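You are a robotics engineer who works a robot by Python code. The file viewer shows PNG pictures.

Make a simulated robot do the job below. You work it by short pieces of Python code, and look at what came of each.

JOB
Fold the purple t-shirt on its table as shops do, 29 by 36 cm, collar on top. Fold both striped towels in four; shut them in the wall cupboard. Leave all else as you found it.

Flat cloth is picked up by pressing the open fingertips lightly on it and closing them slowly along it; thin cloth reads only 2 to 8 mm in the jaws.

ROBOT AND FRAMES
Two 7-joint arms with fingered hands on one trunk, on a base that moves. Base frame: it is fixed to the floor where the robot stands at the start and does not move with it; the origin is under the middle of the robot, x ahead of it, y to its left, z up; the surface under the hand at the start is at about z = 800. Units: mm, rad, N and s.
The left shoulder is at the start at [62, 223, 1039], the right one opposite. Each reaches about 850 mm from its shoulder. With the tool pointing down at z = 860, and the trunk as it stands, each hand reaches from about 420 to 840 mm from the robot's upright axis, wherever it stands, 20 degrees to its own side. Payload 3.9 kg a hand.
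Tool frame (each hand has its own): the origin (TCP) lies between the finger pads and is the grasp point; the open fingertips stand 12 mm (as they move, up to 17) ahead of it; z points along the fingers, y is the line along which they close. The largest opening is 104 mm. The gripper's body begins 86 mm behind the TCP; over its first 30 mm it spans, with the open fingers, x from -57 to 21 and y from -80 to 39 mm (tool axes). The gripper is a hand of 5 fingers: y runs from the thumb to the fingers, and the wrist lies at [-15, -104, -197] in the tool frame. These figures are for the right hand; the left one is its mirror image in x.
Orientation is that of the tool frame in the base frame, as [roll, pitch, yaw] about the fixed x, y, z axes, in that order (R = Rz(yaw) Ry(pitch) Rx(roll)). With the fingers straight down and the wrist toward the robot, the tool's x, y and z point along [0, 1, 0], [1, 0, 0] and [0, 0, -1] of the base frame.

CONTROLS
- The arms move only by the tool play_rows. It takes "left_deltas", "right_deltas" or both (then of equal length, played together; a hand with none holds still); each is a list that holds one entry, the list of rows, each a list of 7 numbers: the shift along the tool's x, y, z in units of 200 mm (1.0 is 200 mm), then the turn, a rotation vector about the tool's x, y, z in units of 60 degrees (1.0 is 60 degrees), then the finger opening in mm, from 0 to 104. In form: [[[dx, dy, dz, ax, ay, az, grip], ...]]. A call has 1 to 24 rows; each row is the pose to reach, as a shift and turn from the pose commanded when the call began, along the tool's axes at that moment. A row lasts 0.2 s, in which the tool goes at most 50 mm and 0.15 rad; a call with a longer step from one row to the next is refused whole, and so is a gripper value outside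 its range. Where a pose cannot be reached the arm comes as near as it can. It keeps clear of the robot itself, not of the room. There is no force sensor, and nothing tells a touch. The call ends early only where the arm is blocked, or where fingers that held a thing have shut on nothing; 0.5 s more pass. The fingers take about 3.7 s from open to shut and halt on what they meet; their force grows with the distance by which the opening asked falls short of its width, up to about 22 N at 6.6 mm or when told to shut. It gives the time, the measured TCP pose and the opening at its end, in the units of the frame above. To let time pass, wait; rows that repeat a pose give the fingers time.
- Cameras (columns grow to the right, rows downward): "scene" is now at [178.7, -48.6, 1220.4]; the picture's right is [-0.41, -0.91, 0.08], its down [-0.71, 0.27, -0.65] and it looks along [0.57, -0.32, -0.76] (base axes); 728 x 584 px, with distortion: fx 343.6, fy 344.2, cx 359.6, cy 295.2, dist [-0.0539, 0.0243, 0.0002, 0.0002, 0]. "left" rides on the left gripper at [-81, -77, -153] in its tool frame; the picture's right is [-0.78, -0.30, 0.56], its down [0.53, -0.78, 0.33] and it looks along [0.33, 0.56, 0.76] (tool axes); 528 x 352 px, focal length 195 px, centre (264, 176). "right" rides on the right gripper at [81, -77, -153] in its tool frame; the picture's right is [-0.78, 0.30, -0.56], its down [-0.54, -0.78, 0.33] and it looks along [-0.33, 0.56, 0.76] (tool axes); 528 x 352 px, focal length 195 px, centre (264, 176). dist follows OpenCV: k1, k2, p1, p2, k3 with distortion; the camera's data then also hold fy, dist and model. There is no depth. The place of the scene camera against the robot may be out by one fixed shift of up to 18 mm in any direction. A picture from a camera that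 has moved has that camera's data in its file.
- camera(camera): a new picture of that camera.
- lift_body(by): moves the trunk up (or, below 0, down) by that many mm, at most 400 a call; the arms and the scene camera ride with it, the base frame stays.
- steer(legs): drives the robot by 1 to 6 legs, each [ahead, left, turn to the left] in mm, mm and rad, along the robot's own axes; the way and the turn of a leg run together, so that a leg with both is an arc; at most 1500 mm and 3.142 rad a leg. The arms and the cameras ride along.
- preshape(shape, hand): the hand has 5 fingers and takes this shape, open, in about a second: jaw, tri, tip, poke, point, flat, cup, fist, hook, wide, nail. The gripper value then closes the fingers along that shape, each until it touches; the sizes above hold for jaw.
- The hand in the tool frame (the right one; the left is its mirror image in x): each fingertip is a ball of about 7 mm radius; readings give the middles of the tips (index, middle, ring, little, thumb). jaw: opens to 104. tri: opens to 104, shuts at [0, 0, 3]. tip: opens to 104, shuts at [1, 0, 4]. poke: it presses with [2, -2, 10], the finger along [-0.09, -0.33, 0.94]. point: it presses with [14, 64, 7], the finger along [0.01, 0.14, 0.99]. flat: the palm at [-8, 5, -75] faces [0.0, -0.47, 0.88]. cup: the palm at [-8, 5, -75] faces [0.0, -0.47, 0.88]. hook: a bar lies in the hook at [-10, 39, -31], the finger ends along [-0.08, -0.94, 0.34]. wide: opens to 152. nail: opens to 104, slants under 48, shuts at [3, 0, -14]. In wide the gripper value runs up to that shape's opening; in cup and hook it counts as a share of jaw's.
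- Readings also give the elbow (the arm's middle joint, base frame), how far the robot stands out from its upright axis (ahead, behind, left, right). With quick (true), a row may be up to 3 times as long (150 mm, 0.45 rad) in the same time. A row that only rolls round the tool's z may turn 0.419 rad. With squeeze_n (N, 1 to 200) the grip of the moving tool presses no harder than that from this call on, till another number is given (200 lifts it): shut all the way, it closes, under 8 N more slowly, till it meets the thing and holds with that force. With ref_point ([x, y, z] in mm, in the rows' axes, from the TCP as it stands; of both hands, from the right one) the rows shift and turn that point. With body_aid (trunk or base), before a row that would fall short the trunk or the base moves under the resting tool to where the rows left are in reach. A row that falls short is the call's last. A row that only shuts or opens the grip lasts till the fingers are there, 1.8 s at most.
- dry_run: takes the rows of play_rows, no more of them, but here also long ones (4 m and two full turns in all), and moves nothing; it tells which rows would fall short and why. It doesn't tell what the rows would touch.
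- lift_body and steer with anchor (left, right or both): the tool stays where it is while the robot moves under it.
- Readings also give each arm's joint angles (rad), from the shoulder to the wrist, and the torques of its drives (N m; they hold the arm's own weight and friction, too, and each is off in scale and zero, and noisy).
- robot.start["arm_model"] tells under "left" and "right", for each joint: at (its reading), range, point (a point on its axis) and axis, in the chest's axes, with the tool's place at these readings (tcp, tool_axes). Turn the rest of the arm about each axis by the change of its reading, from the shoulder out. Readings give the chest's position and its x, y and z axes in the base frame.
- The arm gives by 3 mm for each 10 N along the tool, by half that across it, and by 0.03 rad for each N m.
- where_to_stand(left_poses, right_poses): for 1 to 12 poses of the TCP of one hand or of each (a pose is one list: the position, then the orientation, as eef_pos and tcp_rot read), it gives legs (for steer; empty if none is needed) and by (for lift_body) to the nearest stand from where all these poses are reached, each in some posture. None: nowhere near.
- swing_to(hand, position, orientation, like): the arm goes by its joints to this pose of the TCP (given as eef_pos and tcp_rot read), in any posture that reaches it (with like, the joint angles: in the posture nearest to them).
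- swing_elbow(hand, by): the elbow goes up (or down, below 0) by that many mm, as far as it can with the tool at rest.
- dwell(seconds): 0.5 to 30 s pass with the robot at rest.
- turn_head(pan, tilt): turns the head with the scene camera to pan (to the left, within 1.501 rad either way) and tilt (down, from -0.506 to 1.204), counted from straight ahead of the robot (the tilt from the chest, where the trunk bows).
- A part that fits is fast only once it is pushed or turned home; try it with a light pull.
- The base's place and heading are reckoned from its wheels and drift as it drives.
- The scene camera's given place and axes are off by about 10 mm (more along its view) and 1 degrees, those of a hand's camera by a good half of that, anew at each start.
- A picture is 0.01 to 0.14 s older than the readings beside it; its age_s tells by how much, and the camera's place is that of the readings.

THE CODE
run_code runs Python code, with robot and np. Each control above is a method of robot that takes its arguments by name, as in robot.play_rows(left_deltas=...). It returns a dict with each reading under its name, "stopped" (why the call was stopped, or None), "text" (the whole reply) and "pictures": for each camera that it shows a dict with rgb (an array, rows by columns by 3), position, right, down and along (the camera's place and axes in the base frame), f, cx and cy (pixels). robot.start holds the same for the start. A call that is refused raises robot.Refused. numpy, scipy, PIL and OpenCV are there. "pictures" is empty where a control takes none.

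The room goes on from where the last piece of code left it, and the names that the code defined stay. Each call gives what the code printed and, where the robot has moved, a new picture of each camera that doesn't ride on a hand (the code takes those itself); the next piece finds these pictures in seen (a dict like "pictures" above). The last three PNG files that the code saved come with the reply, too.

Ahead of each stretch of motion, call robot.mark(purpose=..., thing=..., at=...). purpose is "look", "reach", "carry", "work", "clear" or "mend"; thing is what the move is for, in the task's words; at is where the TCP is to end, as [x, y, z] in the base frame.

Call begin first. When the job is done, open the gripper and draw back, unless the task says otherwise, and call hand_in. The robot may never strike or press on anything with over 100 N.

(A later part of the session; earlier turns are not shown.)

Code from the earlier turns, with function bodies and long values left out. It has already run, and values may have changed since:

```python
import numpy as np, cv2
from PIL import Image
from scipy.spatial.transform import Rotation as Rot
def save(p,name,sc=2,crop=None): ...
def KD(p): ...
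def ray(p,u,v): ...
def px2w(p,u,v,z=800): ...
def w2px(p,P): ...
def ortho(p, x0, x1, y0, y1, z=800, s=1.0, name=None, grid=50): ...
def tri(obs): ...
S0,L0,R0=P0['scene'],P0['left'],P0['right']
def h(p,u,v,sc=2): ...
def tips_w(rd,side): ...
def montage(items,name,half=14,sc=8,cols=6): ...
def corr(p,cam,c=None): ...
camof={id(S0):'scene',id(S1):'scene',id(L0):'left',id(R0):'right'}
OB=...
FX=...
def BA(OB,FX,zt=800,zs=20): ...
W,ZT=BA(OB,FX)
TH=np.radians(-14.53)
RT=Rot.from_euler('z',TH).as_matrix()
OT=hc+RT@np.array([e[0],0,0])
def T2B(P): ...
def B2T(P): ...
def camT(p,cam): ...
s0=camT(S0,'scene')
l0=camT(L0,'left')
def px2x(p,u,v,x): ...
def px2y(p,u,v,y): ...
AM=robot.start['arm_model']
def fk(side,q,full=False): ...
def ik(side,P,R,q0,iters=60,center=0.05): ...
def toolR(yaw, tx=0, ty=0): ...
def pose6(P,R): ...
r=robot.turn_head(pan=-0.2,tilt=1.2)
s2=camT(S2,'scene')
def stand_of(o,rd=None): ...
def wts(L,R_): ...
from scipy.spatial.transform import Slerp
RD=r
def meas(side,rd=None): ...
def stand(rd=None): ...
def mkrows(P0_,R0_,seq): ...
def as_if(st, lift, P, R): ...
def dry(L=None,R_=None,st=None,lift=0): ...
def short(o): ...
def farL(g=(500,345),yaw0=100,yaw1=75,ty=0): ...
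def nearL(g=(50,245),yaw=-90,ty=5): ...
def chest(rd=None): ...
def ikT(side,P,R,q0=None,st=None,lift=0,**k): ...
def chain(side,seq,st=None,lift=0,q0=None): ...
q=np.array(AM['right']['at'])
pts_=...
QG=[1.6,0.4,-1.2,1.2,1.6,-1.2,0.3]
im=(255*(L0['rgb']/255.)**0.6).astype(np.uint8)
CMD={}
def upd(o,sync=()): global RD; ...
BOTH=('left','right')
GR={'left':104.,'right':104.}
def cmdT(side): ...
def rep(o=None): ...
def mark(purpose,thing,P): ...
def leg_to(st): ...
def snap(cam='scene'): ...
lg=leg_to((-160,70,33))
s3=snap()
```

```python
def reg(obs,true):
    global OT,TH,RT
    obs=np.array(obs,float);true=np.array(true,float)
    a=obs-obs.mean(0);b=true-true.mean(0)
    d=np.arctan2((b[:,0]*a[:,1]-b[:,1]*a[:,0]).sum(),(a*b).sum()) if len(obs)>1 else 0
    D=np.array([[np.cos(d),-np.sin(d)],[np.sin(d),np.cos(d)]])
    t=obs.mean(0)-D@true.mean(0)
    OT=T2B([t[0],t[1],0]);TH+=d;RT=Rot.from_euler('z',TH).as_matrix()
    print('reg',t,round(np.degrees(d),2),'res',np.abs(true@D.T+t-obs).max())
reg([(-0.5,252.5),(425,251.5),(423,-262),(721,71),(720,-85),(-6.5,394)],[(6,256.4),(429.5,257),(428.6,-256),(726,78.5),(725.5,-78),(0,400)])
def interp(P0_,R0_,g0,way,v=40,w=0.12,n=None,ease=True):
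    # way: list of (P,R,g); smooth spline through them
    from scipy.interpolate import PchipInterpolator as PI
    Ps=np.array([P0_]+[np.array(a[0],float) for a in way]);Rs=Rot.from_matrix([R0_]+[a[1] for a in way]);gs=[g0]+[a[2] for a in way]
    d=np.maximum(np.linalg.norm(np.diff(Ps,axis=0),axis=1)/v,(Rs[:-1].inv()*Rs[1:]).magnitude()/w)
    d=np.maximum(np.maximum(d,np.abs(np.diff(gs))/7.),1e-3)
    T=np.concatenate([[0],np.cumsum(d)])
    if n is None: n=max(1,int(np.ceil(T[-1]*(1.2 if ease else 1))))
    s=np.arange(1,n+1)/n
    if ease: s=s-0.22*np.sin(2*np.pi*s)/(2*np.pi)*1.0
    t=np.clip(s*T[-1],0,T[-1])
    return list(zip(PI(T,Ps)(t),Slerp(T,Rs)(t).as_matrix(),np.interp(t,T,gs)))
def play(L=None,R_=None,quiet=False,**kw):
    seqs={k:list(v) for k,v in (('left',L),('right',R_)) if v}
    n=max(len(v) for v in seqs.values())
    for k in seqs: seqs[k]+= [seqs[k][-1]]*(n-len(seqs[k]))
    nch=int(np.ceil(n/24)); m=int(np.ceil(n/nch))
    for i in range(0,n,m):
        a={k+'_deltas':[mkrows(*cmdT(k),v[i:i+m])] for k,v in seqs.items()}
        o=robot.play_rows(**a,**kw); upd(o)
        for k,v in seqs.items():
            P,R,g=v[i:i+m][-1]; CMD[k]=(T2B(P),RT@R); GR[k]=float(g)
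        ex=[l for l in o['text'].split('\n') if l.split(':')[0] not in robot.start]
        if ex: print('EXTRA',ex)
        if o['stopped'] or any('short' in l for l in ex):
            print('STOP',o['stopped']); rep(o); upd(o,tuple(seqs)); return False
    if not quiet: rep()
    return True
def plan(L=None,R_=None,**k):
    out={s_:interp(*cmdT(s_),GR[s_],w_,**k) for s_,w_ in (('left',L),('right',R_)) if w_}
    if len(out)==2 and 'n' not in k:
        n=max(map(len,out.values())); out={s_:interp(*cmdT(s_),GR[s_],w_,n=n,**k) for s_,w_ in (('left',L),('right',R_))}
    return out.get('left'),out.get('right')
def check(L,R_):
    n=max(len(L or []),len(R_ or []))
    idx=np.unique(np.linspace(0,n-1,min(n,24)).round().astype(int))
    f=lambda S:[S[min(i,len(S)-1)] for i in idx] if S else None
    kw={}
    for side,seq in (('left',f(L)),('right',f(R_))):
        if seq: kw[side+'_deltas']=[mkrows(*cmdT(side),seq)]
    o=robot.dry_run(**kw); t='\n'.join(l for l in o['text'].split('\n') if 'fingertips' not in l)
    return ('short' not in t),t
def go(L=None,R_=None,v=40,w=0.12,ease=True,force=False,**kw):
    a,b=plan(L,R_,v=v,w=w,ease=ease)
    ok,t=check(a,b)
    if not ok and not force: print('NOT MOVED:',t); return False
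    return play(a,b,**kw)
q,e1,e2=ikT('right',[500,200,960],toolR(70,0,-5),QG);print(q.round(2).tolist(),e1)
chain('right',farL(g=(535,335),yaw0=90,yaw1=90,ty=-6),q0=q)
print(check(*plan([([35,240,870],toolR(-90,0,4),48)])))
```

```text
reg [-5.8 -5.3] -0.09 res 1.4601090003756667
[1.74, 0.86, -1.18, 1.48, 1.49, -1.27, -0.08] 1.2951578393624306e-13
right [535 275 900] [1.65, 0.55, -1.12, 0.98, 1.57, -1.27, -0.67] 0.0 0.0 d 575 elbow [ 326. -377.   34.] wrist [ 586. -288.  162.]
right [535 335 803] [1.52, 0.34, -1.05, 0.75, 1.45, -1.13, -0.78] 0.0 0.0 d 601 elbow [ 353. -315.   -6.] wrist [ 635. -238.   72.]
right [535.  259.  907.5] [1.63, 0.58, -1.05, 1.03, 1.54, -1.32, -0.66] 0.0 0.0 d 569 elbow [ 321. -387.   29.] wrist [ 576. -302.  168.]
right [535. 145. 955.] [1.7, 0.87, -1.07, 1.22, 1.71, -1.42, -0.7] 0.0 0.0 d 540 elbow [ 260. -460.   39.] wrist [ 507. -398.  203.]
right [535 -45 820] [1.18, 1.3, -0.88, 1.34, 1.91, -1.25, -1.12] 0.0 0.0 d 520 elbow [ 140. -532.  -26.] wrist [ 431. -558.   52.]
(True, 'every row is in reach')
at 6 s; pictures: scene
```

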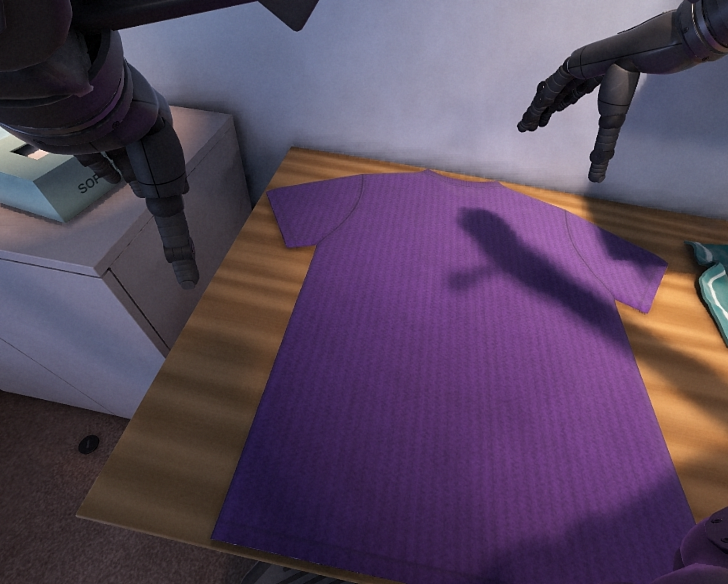

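```python
def jpath(side,q1,n=8):
    q0=np.array(RD[side+'_joint angles']);c,A=chest()
    for s_ in np.linspace(0,1,n):
        p,Rt,pts_,ax=fk(side,q0+(np.array(q1)-q0)*s_,True)
        print('tcp',(c+A@p).round(),'wrist',(c+A@pts_[5]).round(),'elbow',(c+A@pts_[3]).round())
def swing(side,P,R,like):
    p=pose6(P,R)
    o=robot.swing_to(hand=side,position=p[:3],orientation=p[3:],like=[float(a) for a in like]); upd(o)
    CMD[side]=(T2B(P),RT@R); rep()
mark('reach','purple t-shirt, left hem corner',[35,222,805])
go([([35,225,870],toolR(-90,0,4),48)])
qR,e1,e2=ikT('right',[530,320,890],toolR(90,0,-6),q);print(qR.round(2).tolist(),e1)
jpath('right',qR)
l1=snap('left'); save(l1,'a'); print(RD['left_fingertips'])
```

```text
EXTRA ["left joints allow a turn about the tool's z of: [3.142, -0.524]"]
t 11.7 stopped None stand [-160.8   73.1   32.7] chest [-136.4   87.7 1045.3]
  left [ 34.3 225.1 870.7] err [-0.7  0.1  0.7] rot 0.2 open 48.3 q [1.62, 0.6, -1.32, 2.32, 1.93, -1.21, -0.44] elbow [ -81.  591. 1005.]
  right [ 445.4  -49.1 1017.4] err [ 0.4 -0.1 -0.4] rot 0.0 open 103.7 q [0.39, 1.81, 0.2, 1.92, 1.7, -1.27, 0.41] elbow [ 189. -345. 1121.]
[1.66, 0.42, -1.11, 0.85, 1.53, -1.25, -0.68] 2.0024828971602847e-13
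tcp [ 444.  -48. 1020.] wrist [ 364. -117. 1217.] elbow [ 188. -345. 1121.]
tcp [484. -67. 986.] wrist [ 414. -164. 1175.] elbow [ 203. -347. 1058.]
tcp [516. -52. 939.] wrist [ 462. -172. 1120.] elbow [ 228. -325. 1002.]
tcp [540.  -3. 894.] wrist [ 506. -139. 1068.] elbow [ 260. -282.  963.]
tcp [551.  73. 863.] wrist [ 539.  -70. 1035.] elbow [ 294. -223.  944.]
tcp [551. 161. 852.] wrist [ 555.   22. 1028.] elbow [ 321. -154.  949.]
tcp [542. 247. 861.] wrist [ 550.  122. 1047.] elbow [337. -81. 975.]
tcp [530. 320. 890.] wrist [ 524.  215. 1088.] elbow [ 335.  -11. 1019.]
[[-6.1, 31.0, 4.1], [10.7, 32.4, 4.1], [27.0, 31.6, 0.7], [42.1, 33.8, -12.4], [0.0, -31.1, 2.5]]
at 12 s; pictures: scene, a.png
```

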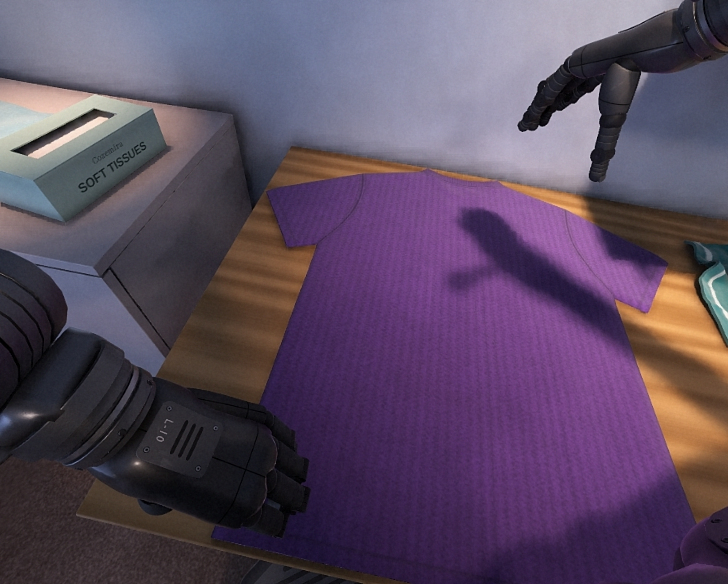

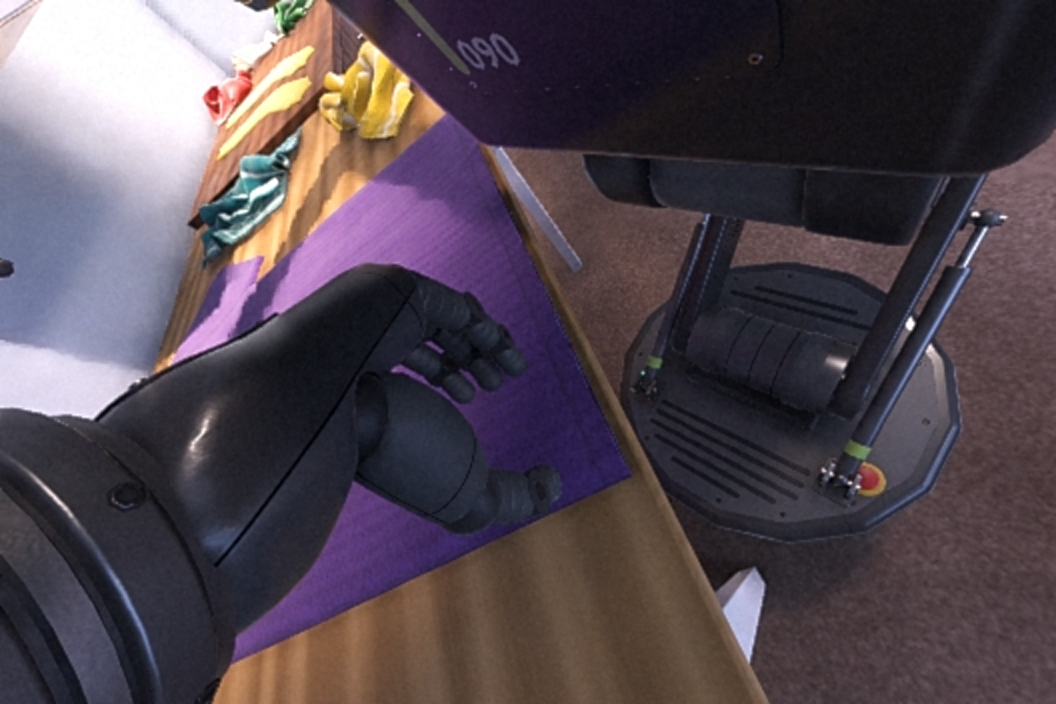

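```python
def play(L=None,R_=None,quiet=False,**kw):
    seqs={k:list(v) for k,v in (('left',L),('right',R_)) if v}
    n=max(len(v) for v in seqs.values())
    for k in seqs: seqs[k]+= [seqs[k][-1]]*(n-len(seqs[k]))
    nch=int(np.ceil(n/24)); m=int(np.ceil(n/nch))
    for i in range(0,n,m):
        a={k+'_deltas':[mkrows(*cmdT(k),v[i:i+m])] for k,v in seqs.items()}
        o=robot.play_rows(**a,**kw); upd(o)
        for k,v in seqs.items():
            P,R,g=v[i:i+m][-1]; CMD[k]=(T2B(P),RT@R); GR[k]=float(g)
        ex=[l for l in o['text'].split('\n') if l.split(':')[0] not in robot.start and 'joints allow a turn' not in l]
        if ex: print('EXTRA',ex)
        if o['stopped'] or any('short' in l for l in ex):
            print('STOP',o['stopped']); rep(o); upd(o,tuple(seqs)); return False
    if not quiet: rep()
    return True
mark('reach','purple t-shirt, left sleeve',[533,338,805])
if go(None,[([465,70,985],toolR(60,0,-3),52)]):
    jpath('right',qR,5)
    swing('right',[530,325,875],toolR(90,0,-6),qR)
r1=snap('right'); save(r1,'a'); print(RD['right_fingertips'])
```

```text
t 14.7 stopped None stand [-160.8   73.1   32.7] chest [-136.3   88.2 1045.3]
  left [ 34.3 225.1 870.8] err [-0.7  0.1  0.8] rot 0.2 open 48.3 q [1.62, 0.6, -1.32, 2.32, 1.93, -1.21, -0.44] elbow [ -81.  590. 1005.]
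  right [464.5  70.6 986.8] err [-0.5  0.6  1.8] rot 0.3 open 51.3 q [-0.22, 2.07, 0.52, 1.79, 2.02, -0.86, -0.05] elbow [ 235. -273. 1184.]
tcp [463.  72. 989.] wrist [ 412.  -27. 1183.] elbow [ 235. -272. 1185.]
tcp [548. -86. 953.] wrist [ 467. -201. 1127.] elbow [ 205. -343. 1071.]
tcp [575. -49. 837.] wrist [ 523. -193. 1000.] elbow [ 243. -298.  954.]
tcp [568. 142. 805.] wrist [566.  -7. 972.] elbow [ 311. -165.  929.]
tcp [530. 320. 890.] wrist [ 524.  216. 1087.] elbow [ 336.  -11. 1019.]
t 16.6 stopped stopped (right hand): the arm was blocked; the commanded pose is now the measured one stand [-160.8   73.1   32.7] chest [-136.8   89.  1045.8]
  left [ 34.2 226.  870.6] err [-0.8  1.   0.6] rot 0.3 open 48.3 q [1.63, 0.6, -1.33, 2.32, 1.94, -1.2, -0.44] elbow [ -81.  591. 1009.]
  right [533.8 -47.7 978.7] err [   3.8 -372.7  103.7] rot 49.0 open 51.5 q [0.14, 1.77, 0.2, 1.64, 1.94, -0.89, -0.09] elbow [ 206. -336. 1106.]
[[5.7, 32.3, 3.9], [-10.5, 33.6, 4.0], [-26.8, 33.4, 0.8], [-42.1, 34.6, -11.6], [0.4, -32.7, 2.8]]
at 17 s; pictures: scene, a.png
```

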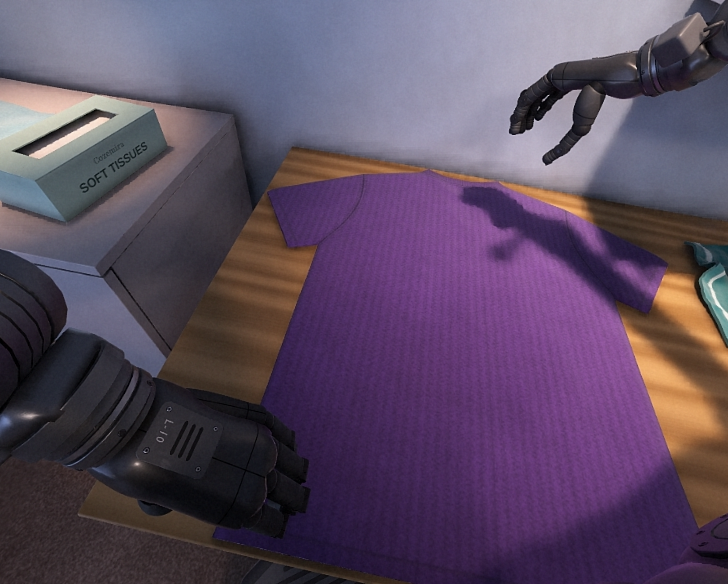

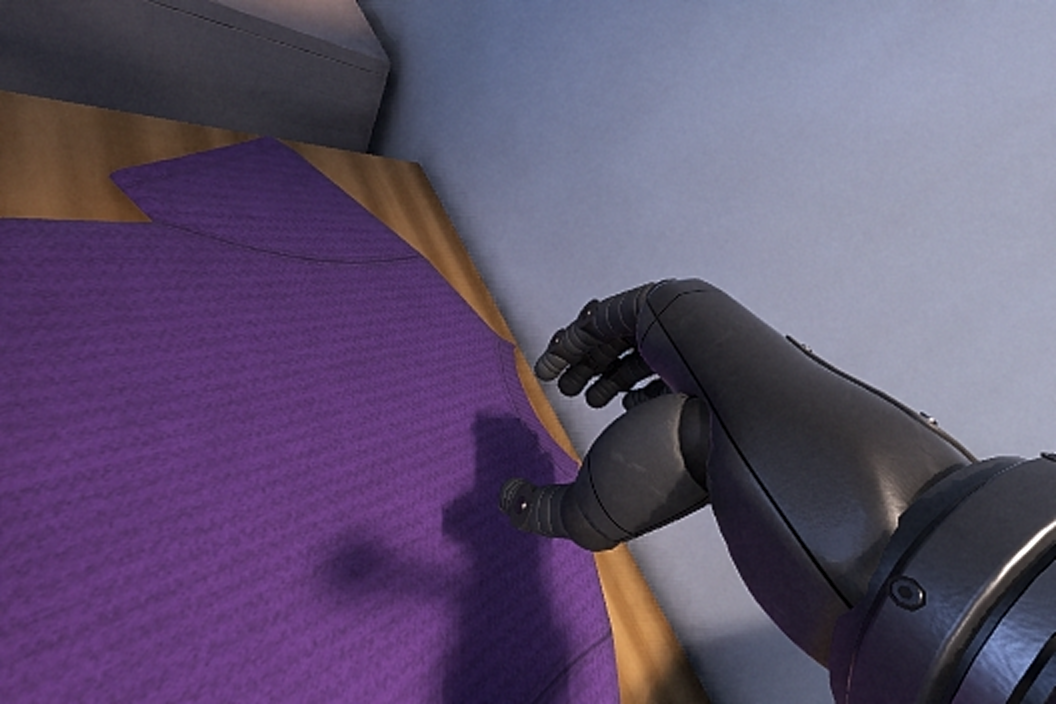

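```python
upd(RD,('right',))
def armpts(side,q=None):
    c,A=chest();p,Rt,pts_,ax=fk(side,RD[side+'_joint angles'] if q is None else q,True)
    return c+pts_[3]@A.T,c+pts_[5]@A.T,c+A@p,A@Rt
CUP=[np.array([446,-686,1127.]),np.array([745,-241,1454.])]
def boxd(P,B): return np.linalg.norm(np.maximum(0,np.maximum(B[0]-P,P-B[1])),axis=-1)
def clearance(side,q):
    e,w,p,R=armpts(side,q)
    seg=np.vstack([np.linspace(e,w,12),np.linspace(w,p,8),[p+R@np.array([81 if side=='right' else -81,-77,-153])]])
    return boxd(seg,CUP).min()
print(armpts('right')[:3],clearance('right',RD['right_joint angles']),RD['right_joint torques'])
print(RD['text'].split('\n')[0])
q0=np.array([-0.22, 2.07, 0.52, 1.79, 2.02, -0.86, -0.05])
print([round(clearance('right',q0+(qR-q0)*s_)) for s_ in np.linspace(0,0.5,11)])
q0=np.array(RD['right_joint angles'])
for tgt in [([470,60,900],toolR(60,0,0)),([420,0,930],toolR(55,0,0)),([450,100,930],toolR(60,0,0))]:
    q1,e1,e2=ikT('right',*tgt,QG); print(tgt[0],q1.round(2).tolist(),[round(clearance('right',q0+(q1-q0)*s_)) for s_ in np.linspace(0,1,11)])
```

```text
(array([ 205.7, -334.7, 1107.2]), array([ 452. , -164.2, 1153.3]), array([531.9, -46.6, 980.7])) 60.01454994091259 [7.34, 13.38, 6.44, -2.44, -0.1, 0.82, 0.23]
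time: 16.6
[154, 130, 103, 75, 49, 29, 33, 55, 81, 108, 135]
[470, 60, 900] [1.51, 1.3, -1.1, 1.81, 1.56, -1.17, 0.01] [60, 55, 53, 58, 69, 82, 96, 110, 124, 134, 142]
[420, 0, 930] [1.53, 1.55, -1.04, 2.02, 1.64, -1.2, 0.1] [60, 63, 66, 71, 78, 87, 98, 109, 120, 133, 144]
[450, 100, 930] [1.63, 1.21, -1.14, 1.84, 1.52, -1.25, 0.15] [60, 55, 55, 62, 76, 91, 108, 123, 136, 145, 150]
at 17 s; pictures: none, as the robot has not moved
```

```python
mark('mend','right arm, away from the cupboard',[505,-30,895])
Pc,Rc=cmdT('right')
if go(None,[([505,-30,895],toolR(62,0,-6),50)]):
    print(clearance('right',RD['right_joint angles']))
    upd(robot.swing_elbow(hand='right',by=-130)); rep(); print(clearance('right',RD['right_joint angles']))
    print(check(*plan(None,[([530,325,875],toolR(90,0,-6),50)])))
```

```text
t 17.8 stopped None stand [-160.8   73.1   32.6] chest [-136.3   87.7 1045.8]
  left [ 34.4 225.3 870.7] err [-0.6  0.3  0.7] rot 0.2 open 48.3 q [1.63, 0.61, -1.33, 2.32, 1.94, -1.2, -0.44] elbow [ -82.  591. 1009.]
  right [504.7 -31.2 894.7] err [-0.3 -1.2 -0.3] rot 0.6 open 50.6 q [-0.06, 1.78, 0.22, 1.74, 1.92, -0.82, -0.41] elbow [ 217. -328. 1104.]
91.80981919618559
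t 19.8 stopped None stand [-160.8   73.1   32.6] chest [-136.    87.8 1044.7]
  left [ 34.2 225.  870.7] err [-0.8  0.   0.7] rot 0.3 open 48.3 q [1.62, 0.6, -1.32, 2.32, 1.94, -1.21, -0.44] elbow [ -81.  591. 1005.]
  right [504.5 -31.1 895. ] err [-0.5 -1.1  0. ] rot 0.4 open 50.6 q [-0.86, 1.64, 1.18, 1.74, 1.75, -1.0, -0.34] elbow [ 224. -332. 1052.]
96.29775303902326
(False, 'right hand would fall short: row 10, 11 (row 10: joint 1, 2 at its end (1 is at the shoulder); short by 14.0 mm and 0.017 rad; another posture of the arm reaches the last pose; with body_aid the robot looks for a place from which the rows are in reach)')
at 20 s; pictures: scene
```

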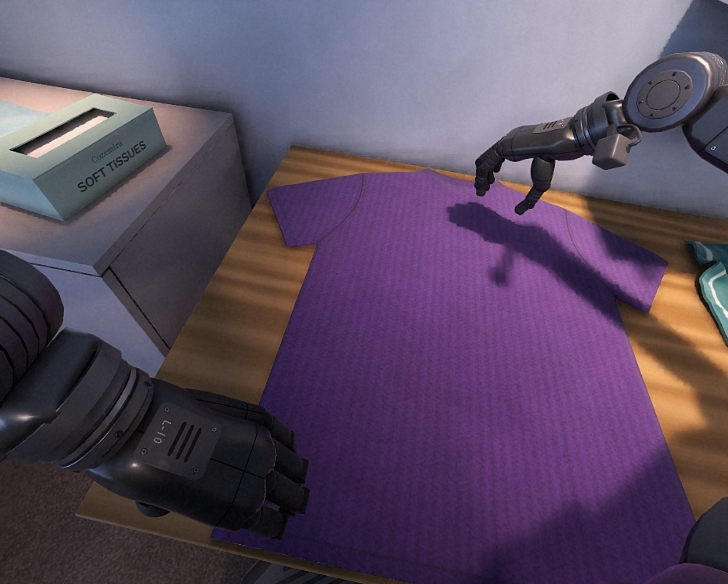

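```python
def jcheck(side,q1):
    q0=np.array(RD[side+'_joint angles']);qs=[q0+(np.array(q1)-q0)*s_ for s_ in np.linspace(0,1,21)]
    A=[armpts(side,q) for q in qs]
    return dict(cup=round(min(clearance(side,q) for q in qs)),tcpz=round(min(a[2][2] for a in A)),tcpx=round(max(a[2][0] for a in A)),elbz=round(min(a[0][2] for a in A)))
for tgt in [([505,0,905],toolR(65,0,-6)),([505,40,905],toolR(70,0,-6)),([510,100,905],toolR(70,0,-6))]:
    for qs in (QG,[1.0,1.2,-0.7,1.6,1.6,-1.1,-0.3]):
        q1,e1,e2=ikT('right',*tgt,qs); print(tgt[0],q1.round(2).tolist(),jcheck('right',q1))
```

```text
[505, 0, 905] [1.45, 1.41, -1.03, 1.71, 1.67, -1.12, -0.32] {'cup': 81, 'tcpz': 889, 'tcpx': 506, 'elbz': 1016}
[505, 0, 905] [1.15, 1.36, -0.67, 1.71, 1.6, -1.2, -0.32] {'cup': 77, 'tcpz': 890, 'tcpx': 507, 'elbz': 999}
[505, 40, 905] [1.48, 1.3, -1.04, 1.67, 1.65, -1.16, -0.34] {'cup': 79, 'tcpz': 876, 'tcpx': 507, 'elbz': 996}
[505, 40, 905] [1.26, 1.24, -0.75, 1.67, 1.57, -1.25, -0.34] {'cup': 75, 'tcpz': 876, 'tcpx': 508, 'elbz': 980}
[510, 100, 905] [1.54, 1.14, -1.09, 1.62, 1.55, -1.17, -0.24] {'cup': 78, 'tcpz': 855, 'tcpx': 510, 'elbz': 970}
[510, 100, 905] [1.38, 1.09, -0.86, 1.62, 1.47, -1.26, -0.24] {'cup': 75, 'tcpz': 855, 'tcpx': 511, 'elbz': 956}
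at 20 s; pictures: none, as the robot has not moved
```

```python
def swing(side,P,R,like,cupmin=72,zmin=840):
    q1,e1,e2=ikT(side,P,R,like); j=jcheck(side,q1); print(q1.round(2).tolist(),j)
    if e1>1 or j['cup']<cupmin or j['tcpz']<zmin: print('NOT SWUNG'); return False
    p=pose6(P,R)
    o=robot.swing_to(hand=side,position=p[:3],orientation=p[3:],like=[float(a) for a in q1]); upd(o)
    if o['stopped']: upd(o,(side,))
    else: CMD[side]=(T2B(P),RT@R)
    rep(); return not o['stopped']
mark('reach','purple t-shirt, left sleeve',[533,338,805])
if swing('right',[505,40,905],toolR(70,0,-6),QG):
    go(None,[([530,330,850],toolR(90,0,-6),50)])
r1=snap('right'); save(r1,'a'); print(RD['right_fingertips'])
```

```text
[1.48, 1.3, -1.04, 1.67, 1.65, -1.16, -0.34] {'cup': 79, 'tcpz': 876, 'tcpx': 507, 'elbz': 996}
t 25.1 stopped None stand [-160.8   73.1   32.7] chest [-137.2   87.3 1049. ]
  left [ 34.4 225.3 870.7] err [-0.6  0.3  0.7] rot 0.2 open 48.3 q [1.61, 0.6, -1.33, 2.32, 1.92, -1.21, -0.45] elbow [ -83.  591. 1008.]
  right [505.3  39.7 904.7] err [ 0.3 -0.3 -0.3] rot 0.5 open 50.6 q [-1.18, 1.82, 1.49, 1.68, 1.77, -1.01, -0.36] elbow [ 265. -291. 1062.]
NOT MOVED: right hand would fall short: row 8, 9 (row 8: joint 1, 2 at its end (1 is at the shoulder); short by 24.0 mm and 0.035 rad; another posture of the arm reaches the last pose; with body_aid the robot looks for a place from which the rows are in reach)
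[[6.9, 32.3, 4.0], [-11.1, 32.1, 3.9], [-26.8, 33.2, 0.1], [-42.1, 34.6, -11.6], [0.4, -32.7, 2.8]]
at 25 s; pictures: scene, a.png
```

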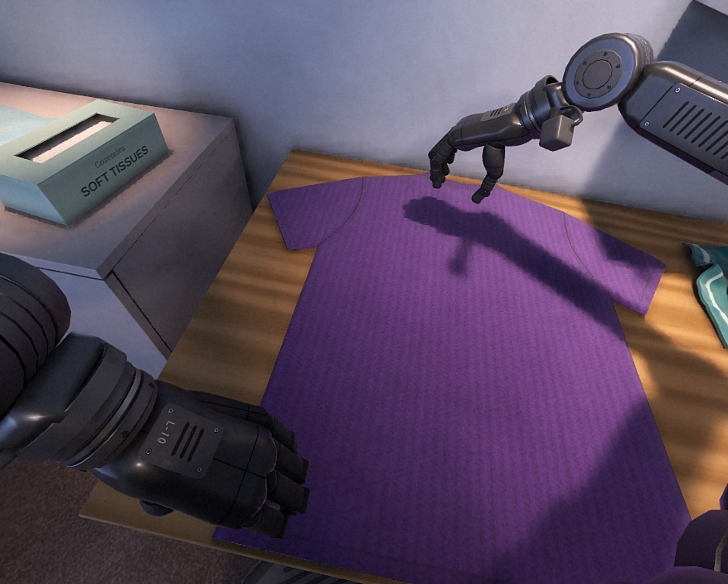

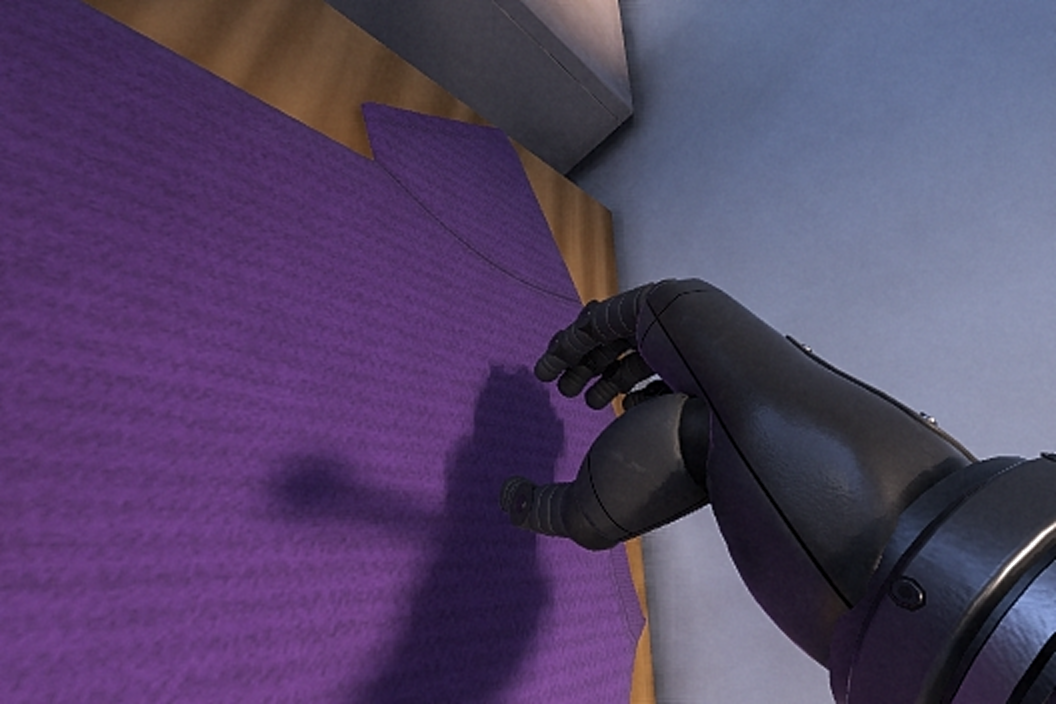

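```python
print([l for l in RD['text'].split('\n') if l.split(':')[0] not in robot.start], RD['right_joint torques'])
q0=np.array(RD['right_joint angles'])
rng=np.random.default_rng(0);res=[]
for i in range(500):
    P=[rng.uniform(280,520),rng.uniform(40,300),rng.uniform(900,1080)];R=toolR(rng.uniform(50,90),rng.uniform(0,25),rng.uniform(-25,0))
    q1,e1,e2=ikT('right',P,R,[rng.uniform(0.5,1.6),rng.uniform(0.2,0.9),rng.uniform(-1,0.2),1.6,1.2,-1.2,0],iters=25,center=0.01)
    if e1>1 or e2>0.01 or q1[1]>1.0: continue
    j=jcheck('right',q1)
    if j['cup']>85 and j['tcpz']>max(865,min(905,P[2])-40) and j['elbz']>895:
        res.append(((q0[1]-q1[1])/(q1[0]-q0[0]),np.round(P),R,q1,j))
res.sort(key=lambda a:-a[0])
print(len(res))
for a in res[:8]: print(round(a[0],2),a[1],a[3].round(2).tolist(),a[4])
for tgt in ([530,330,850],[533,340,803]):
  for ty in (-6,-12,-18): print(tgt,ty,check(*plan(None,[(tgt,toolR(90,0,ty),50)]))[1][:120])
```

```text
[] [10.13, 3.44, 7.46, -0.14, 0.02, 0.82, 0.18]
36
0.44 [ 319.  116. 1023.] [1.03, 0.83, 0.02, 2.23, 1.5, -1.7, 0.14] {'cup': 87, 'tcpz': 906, 'tcpx': 504, 'elbz': 898}
0.44 [ 322.  235. 1020.] [1.28, 0.73, -0.53, 2.27, 1.05, -1.46, 0.17] {'cup': 89, 'tcpz': 890, 'tcpx': 506, 'elbz': 896}
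0.44 [368. 130. 947.] [1.03, 0.85, -0.3, 2.25, 1.07, -1.73, 0.27] {'cup': 92, 'tcpz': 876, 'tcpx': 504, 'elbz': 896}
0.43 [304. 108. 918.] [0.88, 0.93, -0.21, 2.4, 1.3, -1.68, -0.03] {'cup': 105, 'tcpz': 878, 'tcpx': 504, 'elbz': 900}
0.42 [376. 116. 950.] [0.75, 1.0, -0.06, 2.27, 1.21, -1.39, 0.19] {'cup': 100, 'tcpz': 906, 'tcpx': 504, 'elbz': 903}
0.42 [321. 169. 964.] [1.06, 0.87, -0.33, 2.26, 1.32, -1.51, 0.07] {'cup': 93, 'tcpz': 895, 'tcpx': 504, 'elbz': 903}
0.42 [291. 242. 958.] [1.09, 0.87, -0.57, 2.28, 1.2, -1.13, 0.13] {'cup': 98, 'tcpz': 876, 'tcpx': 505, 'elbz': 902}
0.42 [ 302.  134. 1063.] [1.25, 0.8, -0.13, 2.43, 1.22, -1.79, 0.53] {'cup': 101, 'tcpz': 906, 'tcpx': 504, 'elbz': 910}
[530, 330, 850] -6 right hand would fall short: row 8, 9 (row 8: joint 1, 2 at its end (1 is at the shoulder); short by 24.0 mm and 0.035 r
[530, 330, 850] -12 right hand would fall short: row 8, 9 (row 8: joint 1, 2 at its end (1 is at the shoulder); short by 14.0 mm and 0.017 r
[530, 330, 850] -18 right hand would fall short: row 8, 9 (row 8: joint 1, 2 at its end (1 is at the shoulder); short by 6.0 mm and 0.0 rad;
[533, 340, 803] -6 right hand would fall short: row 8, 9, 10 (row 8: joint 1, 2 at its end (1 is at the shoulder); short by 18.0 mm and 0.0
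[533, 340, 803] -12 right hand would fall short: row 8, 9, 10 (row 8: joint 1, 2 at its end (1 is at the shoulder); short by 9.0 mm and 0.01
[533, 340, 803] -18 right hand would fall short: row 9, 10 (row 9: joint 1, 2 at its end (1 is at the shoulder); short by 29.0 mm and 0.035
at 25 s; pictures: scene
```

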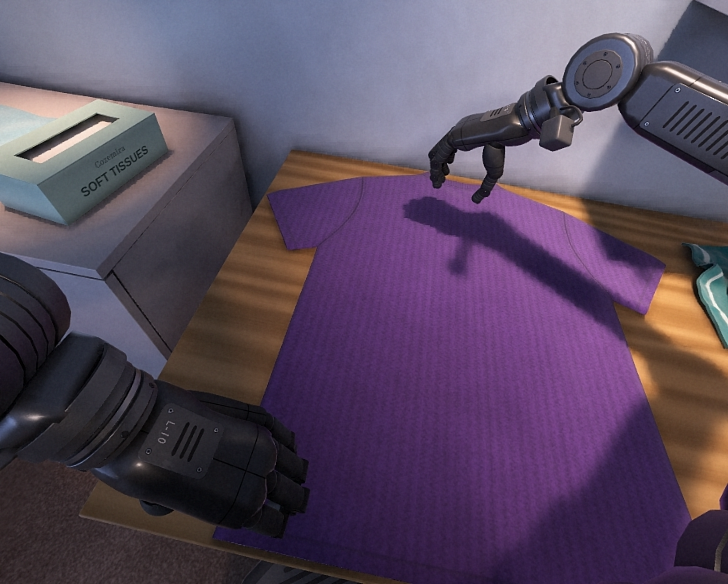

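```python
a=res[5]; print(a[1],a[3].round(2))
mark('mend','right arm posture, to reach the left sleeve',a[1])
q1,e1,e2=ikT('right',a[1],a[2],a[3],center=0.0); j=jcheck('right',q1); print(q1.round(2).tolist(),e1,j)
if j['cup']>85 and j['tcpz']>870:
    p=pose6(a[1],a[2])
    o=robot.swing_to(hand='right',position=p[:3],orientation=p[3:],like=[float(x) for x in q1]); upd(o,('right',)); rep()
    print([l for l in RD['text'].split('\n') if l.split(':')[0] not in robot.start])
    print(check(*plan(None,[([530,330,850],toolR(90,0,-6),50)])))
```

```text
[321. 169. 964.] [ 1.1  0.9 -0.3  2.3  1.3 -1.5  0.1]
[1.06, 0.87, -0.33, 2.26, 1.32, -1.51, 0.07] 1.846919987510606e-13 {'cup': 93, 'tcpz': 894, 'tcpx': 504, 'elbz': 903}
t 30.1 stopped None stand [-160.8   73.1   32.7] chest [-137.4   87.8 1048.9]
  left [ 34.5 225.5 870.6] err [-0.5  0.5  0.6] rot 0.3 open 48.3 q [1.61, 0.6, -1.34, 2.32, 1.93, -1.2, -0.45] elbow [ -83.  590. 1009.]
  right [321.5 168.8 963.8] err [0. 0. 0.] rot 0.0 open 50.6 q [1.26, 1.07, -0.62, 2.26, 1.41, -1.28, 0.13] elbow [ 296. -233.  977.]
[]
(True, 'every row is in reach')
at 30 s; pictures: scene
```

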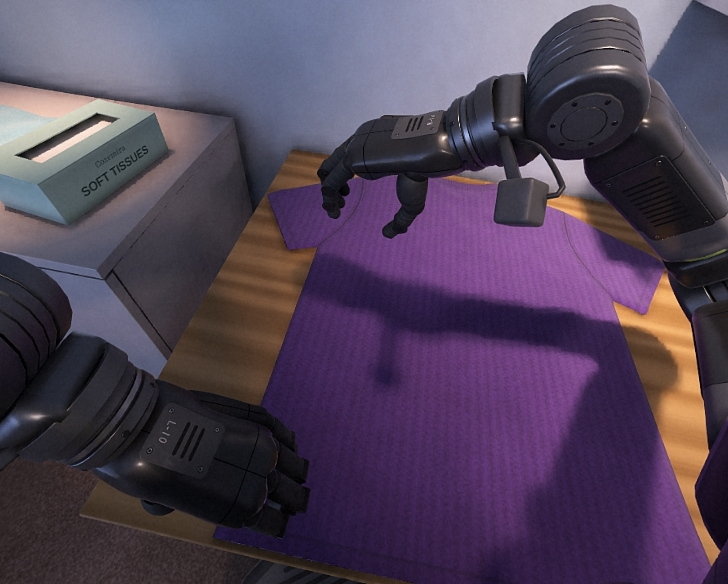

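```python
mark('reach','purple t-shirt, left sleeve and hem corner',[533,338,803])
r1b=snap('right'); l1b=snap('left'); s4=snap()
go([([35,222,832],toolR(-90,0,3),48)],[([500,310,880],toolR(85,0,-4),50),([533,336,832],toolR(90,0,-3),50)])
r2=snap('right'); l2=snap('left')
save(r2,'a'); save(l2,'b')
a=ortho(r2,380,700,180,450,z=ZT+3,s=2,name='t1'); b=ortho(l2,-40,280,150,420,z=ZT+3,s=2,name='t2')
Image.fromarray(np.hstack([np.array(Image.open('t1.png')),np.array(Image.open('t2.png'))])).save('c.png')
import os; os.remove('t1.png'); os.remove('t2.png')
```

```text
t 32.7 stopped None stand [-160.8   73.1   32.6] chest [-137.    88.9 1048.9]
  left [ 33.8 222.4 832.6] err [-1.2  0.4  0.6] rot 0.1 open 48.3 q [1.54, 0.61, -1.41, 2.34, 1.8, -1.16, -0.46] elbow [-87. 589. 987.]
  right [532.9 336.7 834.2] err [-0.1  0.7  2.2] rot 0.2 open 50.6 q [1.52, 0.29, -0.86, 0.69, 1.34, -1.27, -0.79] elbow [320.  23. 984.]
at 33 s; pictures: scene, a.png, b.png, c.png
```

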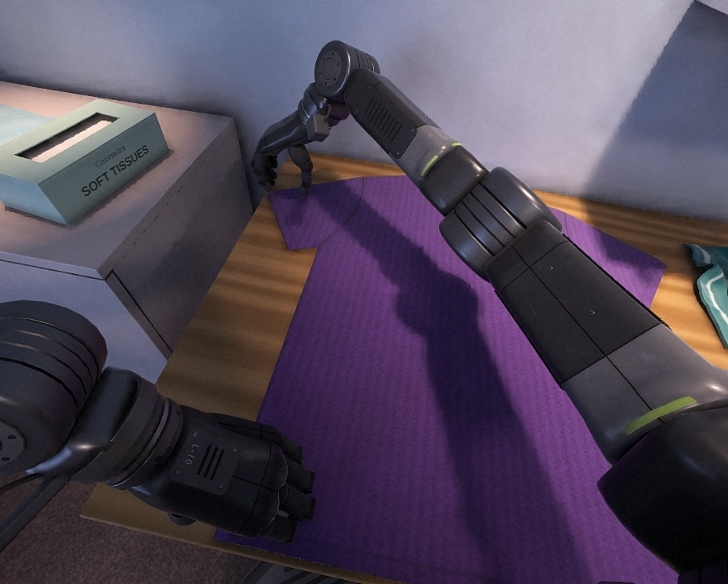

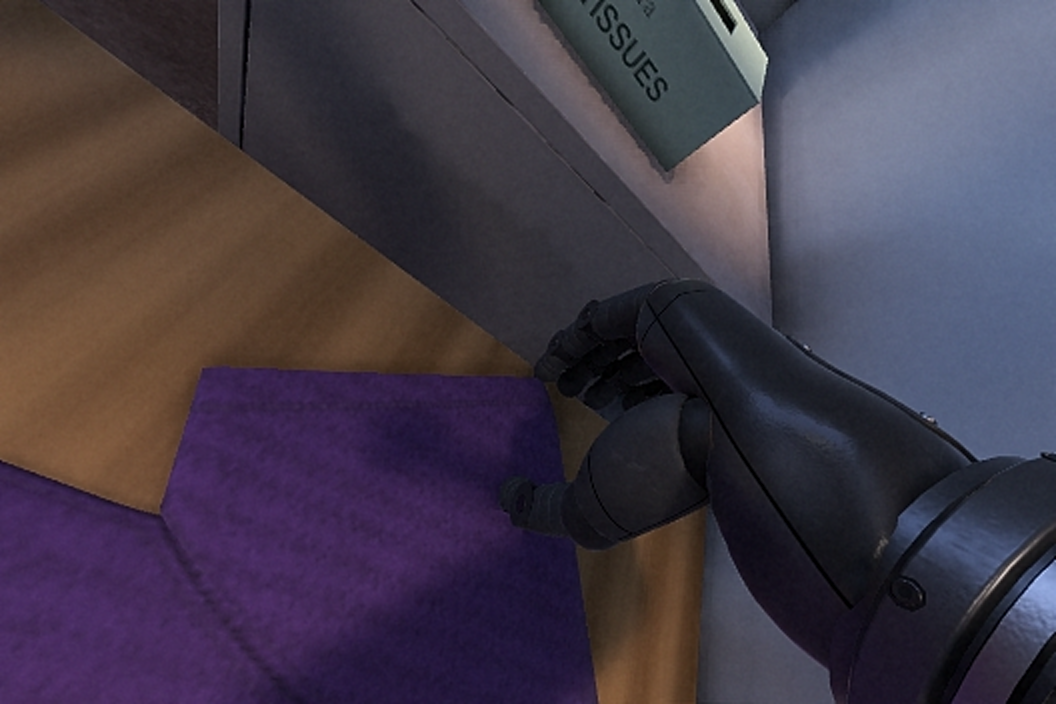

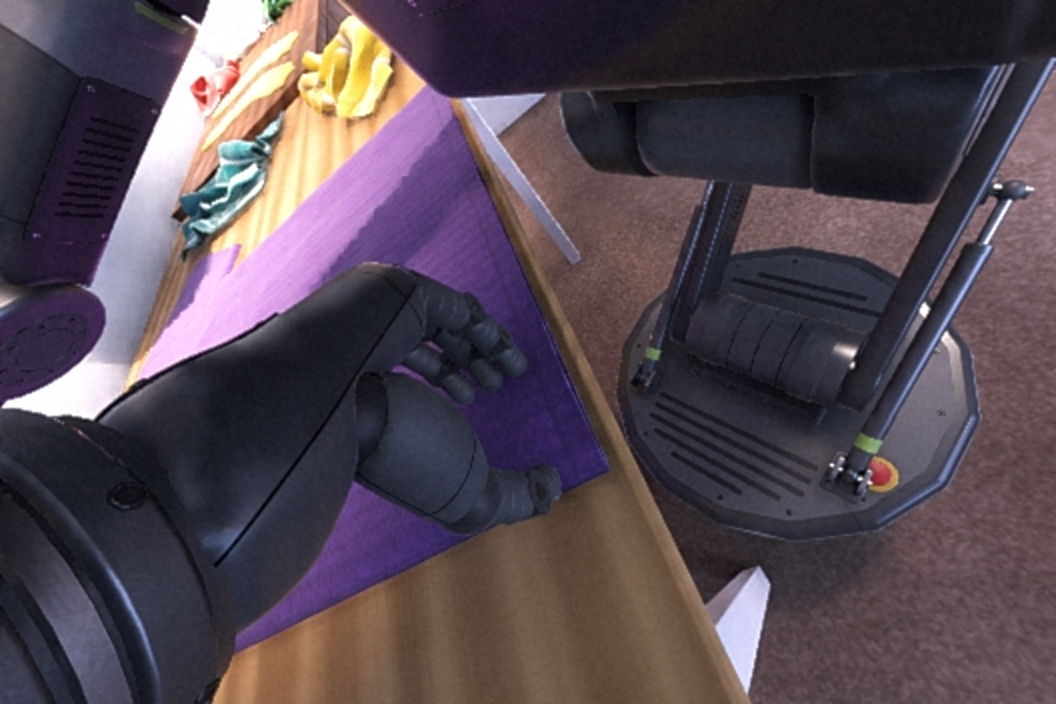

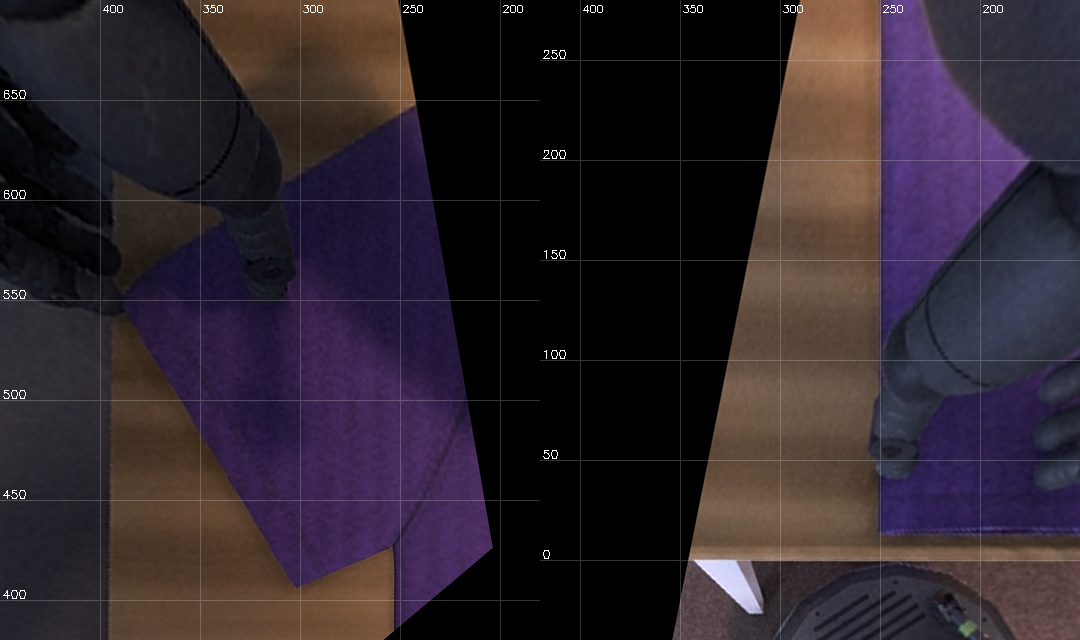

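```python
for q_,c_ in [(s3,'scene'),(l1,'left'),(l2,'left'),(r1,'right'),(r2,'right')]: camof[id(q_['raw'])]=c_
S3,L1,L2,R1,R2=[q_['raw'] for q_ in (s3,l1,l2,r1,r2)]
OB2={
'hemL2':(3,[(S3,211,539),h(L1,631,477),h(L2,608,471)]),
'pitL2':(3,[(S3,314.3,245),h(R1,373,160),h(R2,161,515)]),
'slLlow2':(3,[(S3,286,248),h(R1,362,103),h(R2,202,368)]),
'tabFL2':(0,[(S3,292,147),h(R1,612,210)]),
'colR2':(3,[(S3,500,180.6),h(R1,645,623)]),
}
montage([(*a,k) for k,o in OB2.items() for a in o[1]],'a',half=11,sc=8,cols=7)
W2,zt=BA({**OB,**OB2},FX)
for k in OB2: print(k,B2T(W2[k]))
```

```text
cost 33.55295960735337 ztable 798.3755684933182 +- 2.28060026961904
scene [-2.  -3.7  1.4] [0.13, 0.16, 0.33]
left [ 6.6 -1.  -4.9] [0.1, 0.04, 0.07]
right [-2.6 -4.  -1.1] [-0.62, -0.62, 0.1]
hemL2 [  7.8 254.8 801.9]
pitL2 [425.3 253.5 801.7]
slLlow2 [405.3 299.3 803.1]
tabFL2 [722.6 385.5 798.6]
colR2 [711.4 -80.1 801.8]
at 33 s; pictures: a.png
```

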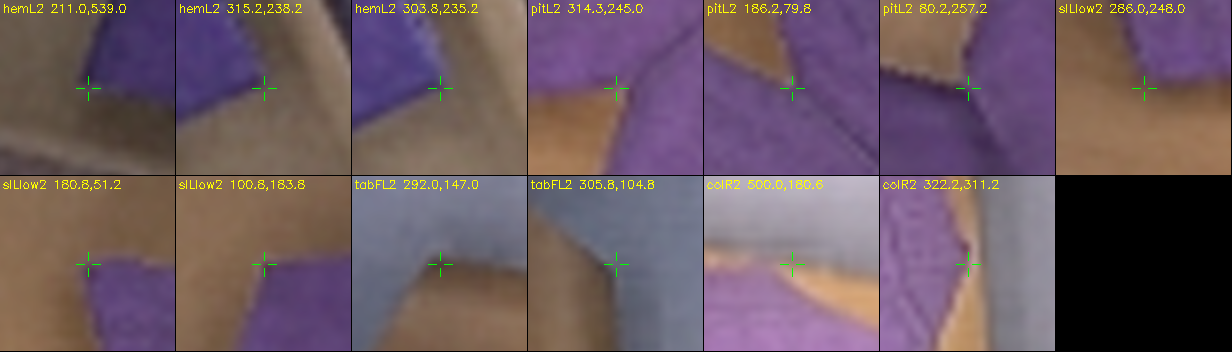

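```python
OB2={
'hemL2':(4,[(S3,210.8,539),(L1,315.4,238.3),(L2,304.1,235.2)]),
'pitL2':(3,[(S3,315.6,245),(R1,186.4,79.6),(R2,79.9,257.0)]),
'slLlow2':(4,[(S3,285.8,247.6),(R1,180.3,50.3),(R2,100.8,183.4)]),
'tabFL2':(0,[(S3,290.4,146.3),(R1,305.6,104.6)]),
'colR2':(3,[(S3,497.6,179.8),(R1,322.4,309.2)]),
}
W2,zt=BA({**OB,**OB2},FX)
for k in OB2: print(k,B2T(W2[k]))
for k in OB: print(k,W2[k])
print(np.linalg.norm(W2['hemL']-W2['hemR']),np.linalg.norm((W2['colL']+W2['colR']-W2['hemL']-W2['hemR'])/2))
for s_ in BOTH: print(RD[s_+'_joint torques'],RD[s_+'_fingertips'])
```

```text
cost 28.427360716719924 ztable 797.7598945555515 +- 2.267320101514627
scene [-2.1 -3.6  1.4] [0.13, 0.17, 0.33]
left [ 6.4 -0.8 -4.5] [0.12, 0.06, 0.06]
right [-2.8 -3.7 -0.7] [-0.57, -0.54, 0.02]
hemL2 [  7.7 254.9 802.3]
pitL2 [425.6 253.6 801.3]
slLlow2 [405.7 299.4 803.6]
tabFL2 [726.  390.  797.6]
colR2 [714.  -77.1 801.1]
tabNL [376.7 185.4 797.6]
hemL [346.4  47.6 800.5]
tabFL [1072.2    1.7  797.7]
pitL [750.6 -57.1 799.3]
slLlow [745.6  -8.  800.6]
pitR [ 620.8 -544.5  800.7]
slRlow [ 590.6 -583.9  801. ]
colL [ 986.3 -300.8  800.5]
colR [ 946.6 -449.8  800.4]
hemR [ 218.5 -440.1  800.5]
cupBL [ 639.9 -533.4 1130.6]
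504.1879361389102 707.0189675152707
[12.64, 0.75, 5.49, 0.6, 0.39, 0.72, -0.01] [[-6.1, 31.0, 4.1], [10.7, 32.4, 4.1], [27.0, 31.6, 0.7], [42.1, 33.8, -12.4], [0.0, -31.1, 2.5]]
[19.43, 1.45, 3.49, 4.45, 0.25, 0.71, 0.18] [[6.9, 32.3, 4.0], [-11.1, 32.1, 3.9], [-26.8, 33.2, 0.1], [-42.1, 34.6, -11.6], [0.4, -32.7, 2.8]]
at 33 s; pictures: none, as the robot has not moved
```

```python
ZT=796.
def recal(q_,cam): 
    o=camT(q_['raw'],cam); o['raw']=q_['raw']; return o
r2=recal(r2,'right'); l2=recal(l2,'left')
print('sleeve tip',px2w(*h(r2,543,378),z=801),'hem',px2w(*h(l2,608,471),z=801),px2w(*h(l2,240,648),z=801))
def force(side,rd,rd_ref):
    c,A=chest(rd);p,Rt,pts_,ax=fk(side,rd[side+'_joint angles'],True)
    J=np.cross(ax,(p-pts_)/1000.)
    dt=np.array(rd[side+'_joint torques'])-np.array(rd_ref[side+'_joint torques'])
    return -A@np.linalg.lstsq(J,dt,rcond=None)[0]
def tipsT(side,rd=None): return B2T(tips_w(rd or RD,side))
RL=toolR(-90,0,3);RR=toolR(90,0,-3)
play([([36,218,826],RL,48),([36,218,819],RL,48)],[([532,335,825],RR,50),([532,335,817],RR,50)],quiet=True)
ref=RD
def status():
    for s_ in BOTH: print(s_,'cmd',cmdT(s_)[0],'err',meas(s_)[0]-cmdT(s_)[0],'F',force(s_,RD,ref),'tipz',tipsT(s_)[:,2],'open',RD[s_+'_opening'])
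status()
for z in (815,811):
    play([([36,218,z],RL,48)],[([532,335,z-2],RR,50)],quiet=True); status()
```

```text
sleeve tip [545.3 384.9 801. ] hem [  8.9 254.  801. ] [315.6 250.  801. ]
left cmd [ 36. 218. 819.] err [-0.6 -0.   0.7] F [0. 0. 0.] tipz [815.9 815.  817.5 829.8 817.3] open 48.3
right cmd [532. 335. 817.] err [0.7 1.4 1.8] F [0. 0. 0.] tipz [814.5 815.6 820.2 832.7 815.9] open 50.6
left cmd [ 36. 218. 815.] err [-0.9  0.   0.8] F [ 0.6 -1.6 -0.7] tipz [812.  811.1 813.6 825.9 813.4] open 48.3
right cmd [532. 335. 813.] err [0.5 0.8 2.1] F [-0.7 -1.   1.6] tipz [810.8 811.9 816.5 829.  812.2] open 50.6
left cmd [ 36. 218. 811.] err [-0.4 -0.2  2.2] F [ 0.5 -0.9  4.8] tipz [809.5 809.6 811.2 823.5 810.7] open 48.3
right cmd [532. 335. 809.] err [0.3 1.5 4.6] F [-0.5 -0.2  3.5] tipz [809.3 810.4 815.1 827.7 810.7] open 50.6
at 35 s; pictures: scene
```

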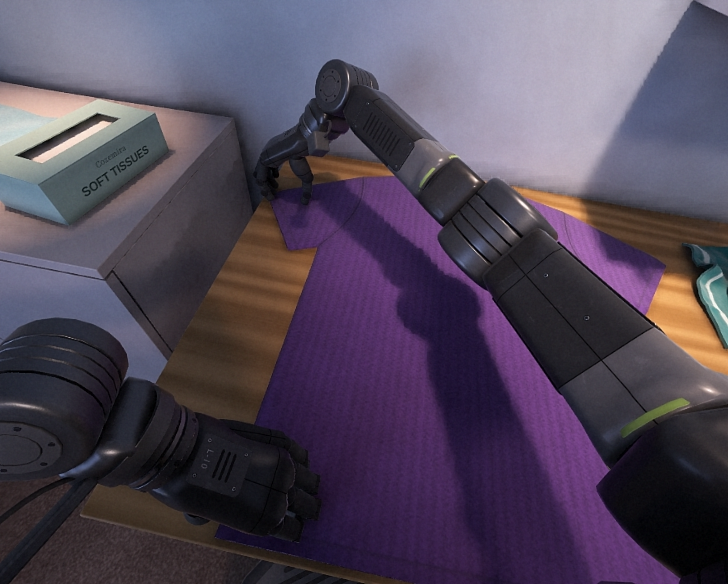

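```python
W2,zt=BA({**OB,**OB2},FX,zt=800,zs=0.3); ZT=800.
for k in OB2: print(k,B2T(W2[k]))
s3=recal(s3,'scene'); ortho(s3,-40,780,-520,440,z=803,s=1.0,name='a')
mark('work','purple t-shirt, pinch the left side',[36,196,811])
RL=toolR(-90,-1.5,3);RR=toolR(90,1.5,-2)
L_=[([36,218,810.5],RL,48)];R__=[([532,335,809],RR,50)]
for k in range(1,12):
    gl=max(0,48-4.5*k);gr=max(0,50-4.7*k)
    L_.append(([36,218-(48-max(gl,4))/2,810.5],RL,gl));R__.append(([532,335-(50-max(gr,4))/2,809],RR,gr))
L_+= [L_[-1]]*3;R__+=[R__[-1]]*3
play(L_,R__); status()
r3=snap('right'); l3=snap('left')
def gam(p,g=0.65): return (255*(p['rgb']/255.)**g).astype(np.uint8)
def two(a,b,name,sc=2.5,ca=(150,60,430,330),cb=(100,60,380,330)):
    A=gam(a)[ca[1]:ca[3],ca[0]:ca[2]];B=gam(b)[cb[1]:cb[3],cb[0]:cb[2]]
    save(np.hstack([A,B]),name,sc=sc)
two(l3,r3,'b')
```

```text
cost 28.90270763234786 ztable 799.9617068730536 +- 0.30108875315976424
scene [-2.6 -4.1  0.7] [0.15, 0.2, 0.36]
left [ 5.5 -1.  -5.4] [0.14, 0.09, 0.07]
right [-2.6 -4.4 -2. ] [-0.58, -0.55, 0.04]
hemL2 [  7.9 255.  804.2]
pitL2 [424.8 253.4 803.2]
slLlow2 [405.1 299.1 805.6]
tabFL2 [724.5 389.2 799.6]
colR2 [711.8 -76.8 803.4]
t 39.4 stopped None stand [-160.8   73.1   32.6] chest [-137.5   88.6 1048.8]
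  left [ 35.7 195.5 812.5] err [-0.3 -0.5  2. ] rot 0.5 open 6.2 q [1.48, 0.54, -1.45, 2.33, 1.69, -1.11, -0.42] elbow [-70. 576. 968.]
  right [532.2 313.3 813.4] err [0.2 1.3 4.4] rot 0.5 open 6.0 q [1.45, 0.38, -0.87, 0.81, 1.39, -1.24, -0.78] elbow [324.  -9. 962.]
left cmd [ 36.  196.  810.5] err [-0.3 -0.5  2. ] F [ 0.7 -0.2  4.3] tipz [808.9 809.8 811.2 823.  812. ] open 6.2
right cmd [532. 312. 809.] err [0.2 1.3 4.4] F [-0.5  0.8  4.9] tipz [809.8 810.9 815.3 827.6 813.2] open 6.0
at 39 s; pictures: scene, a.png, b.png
```

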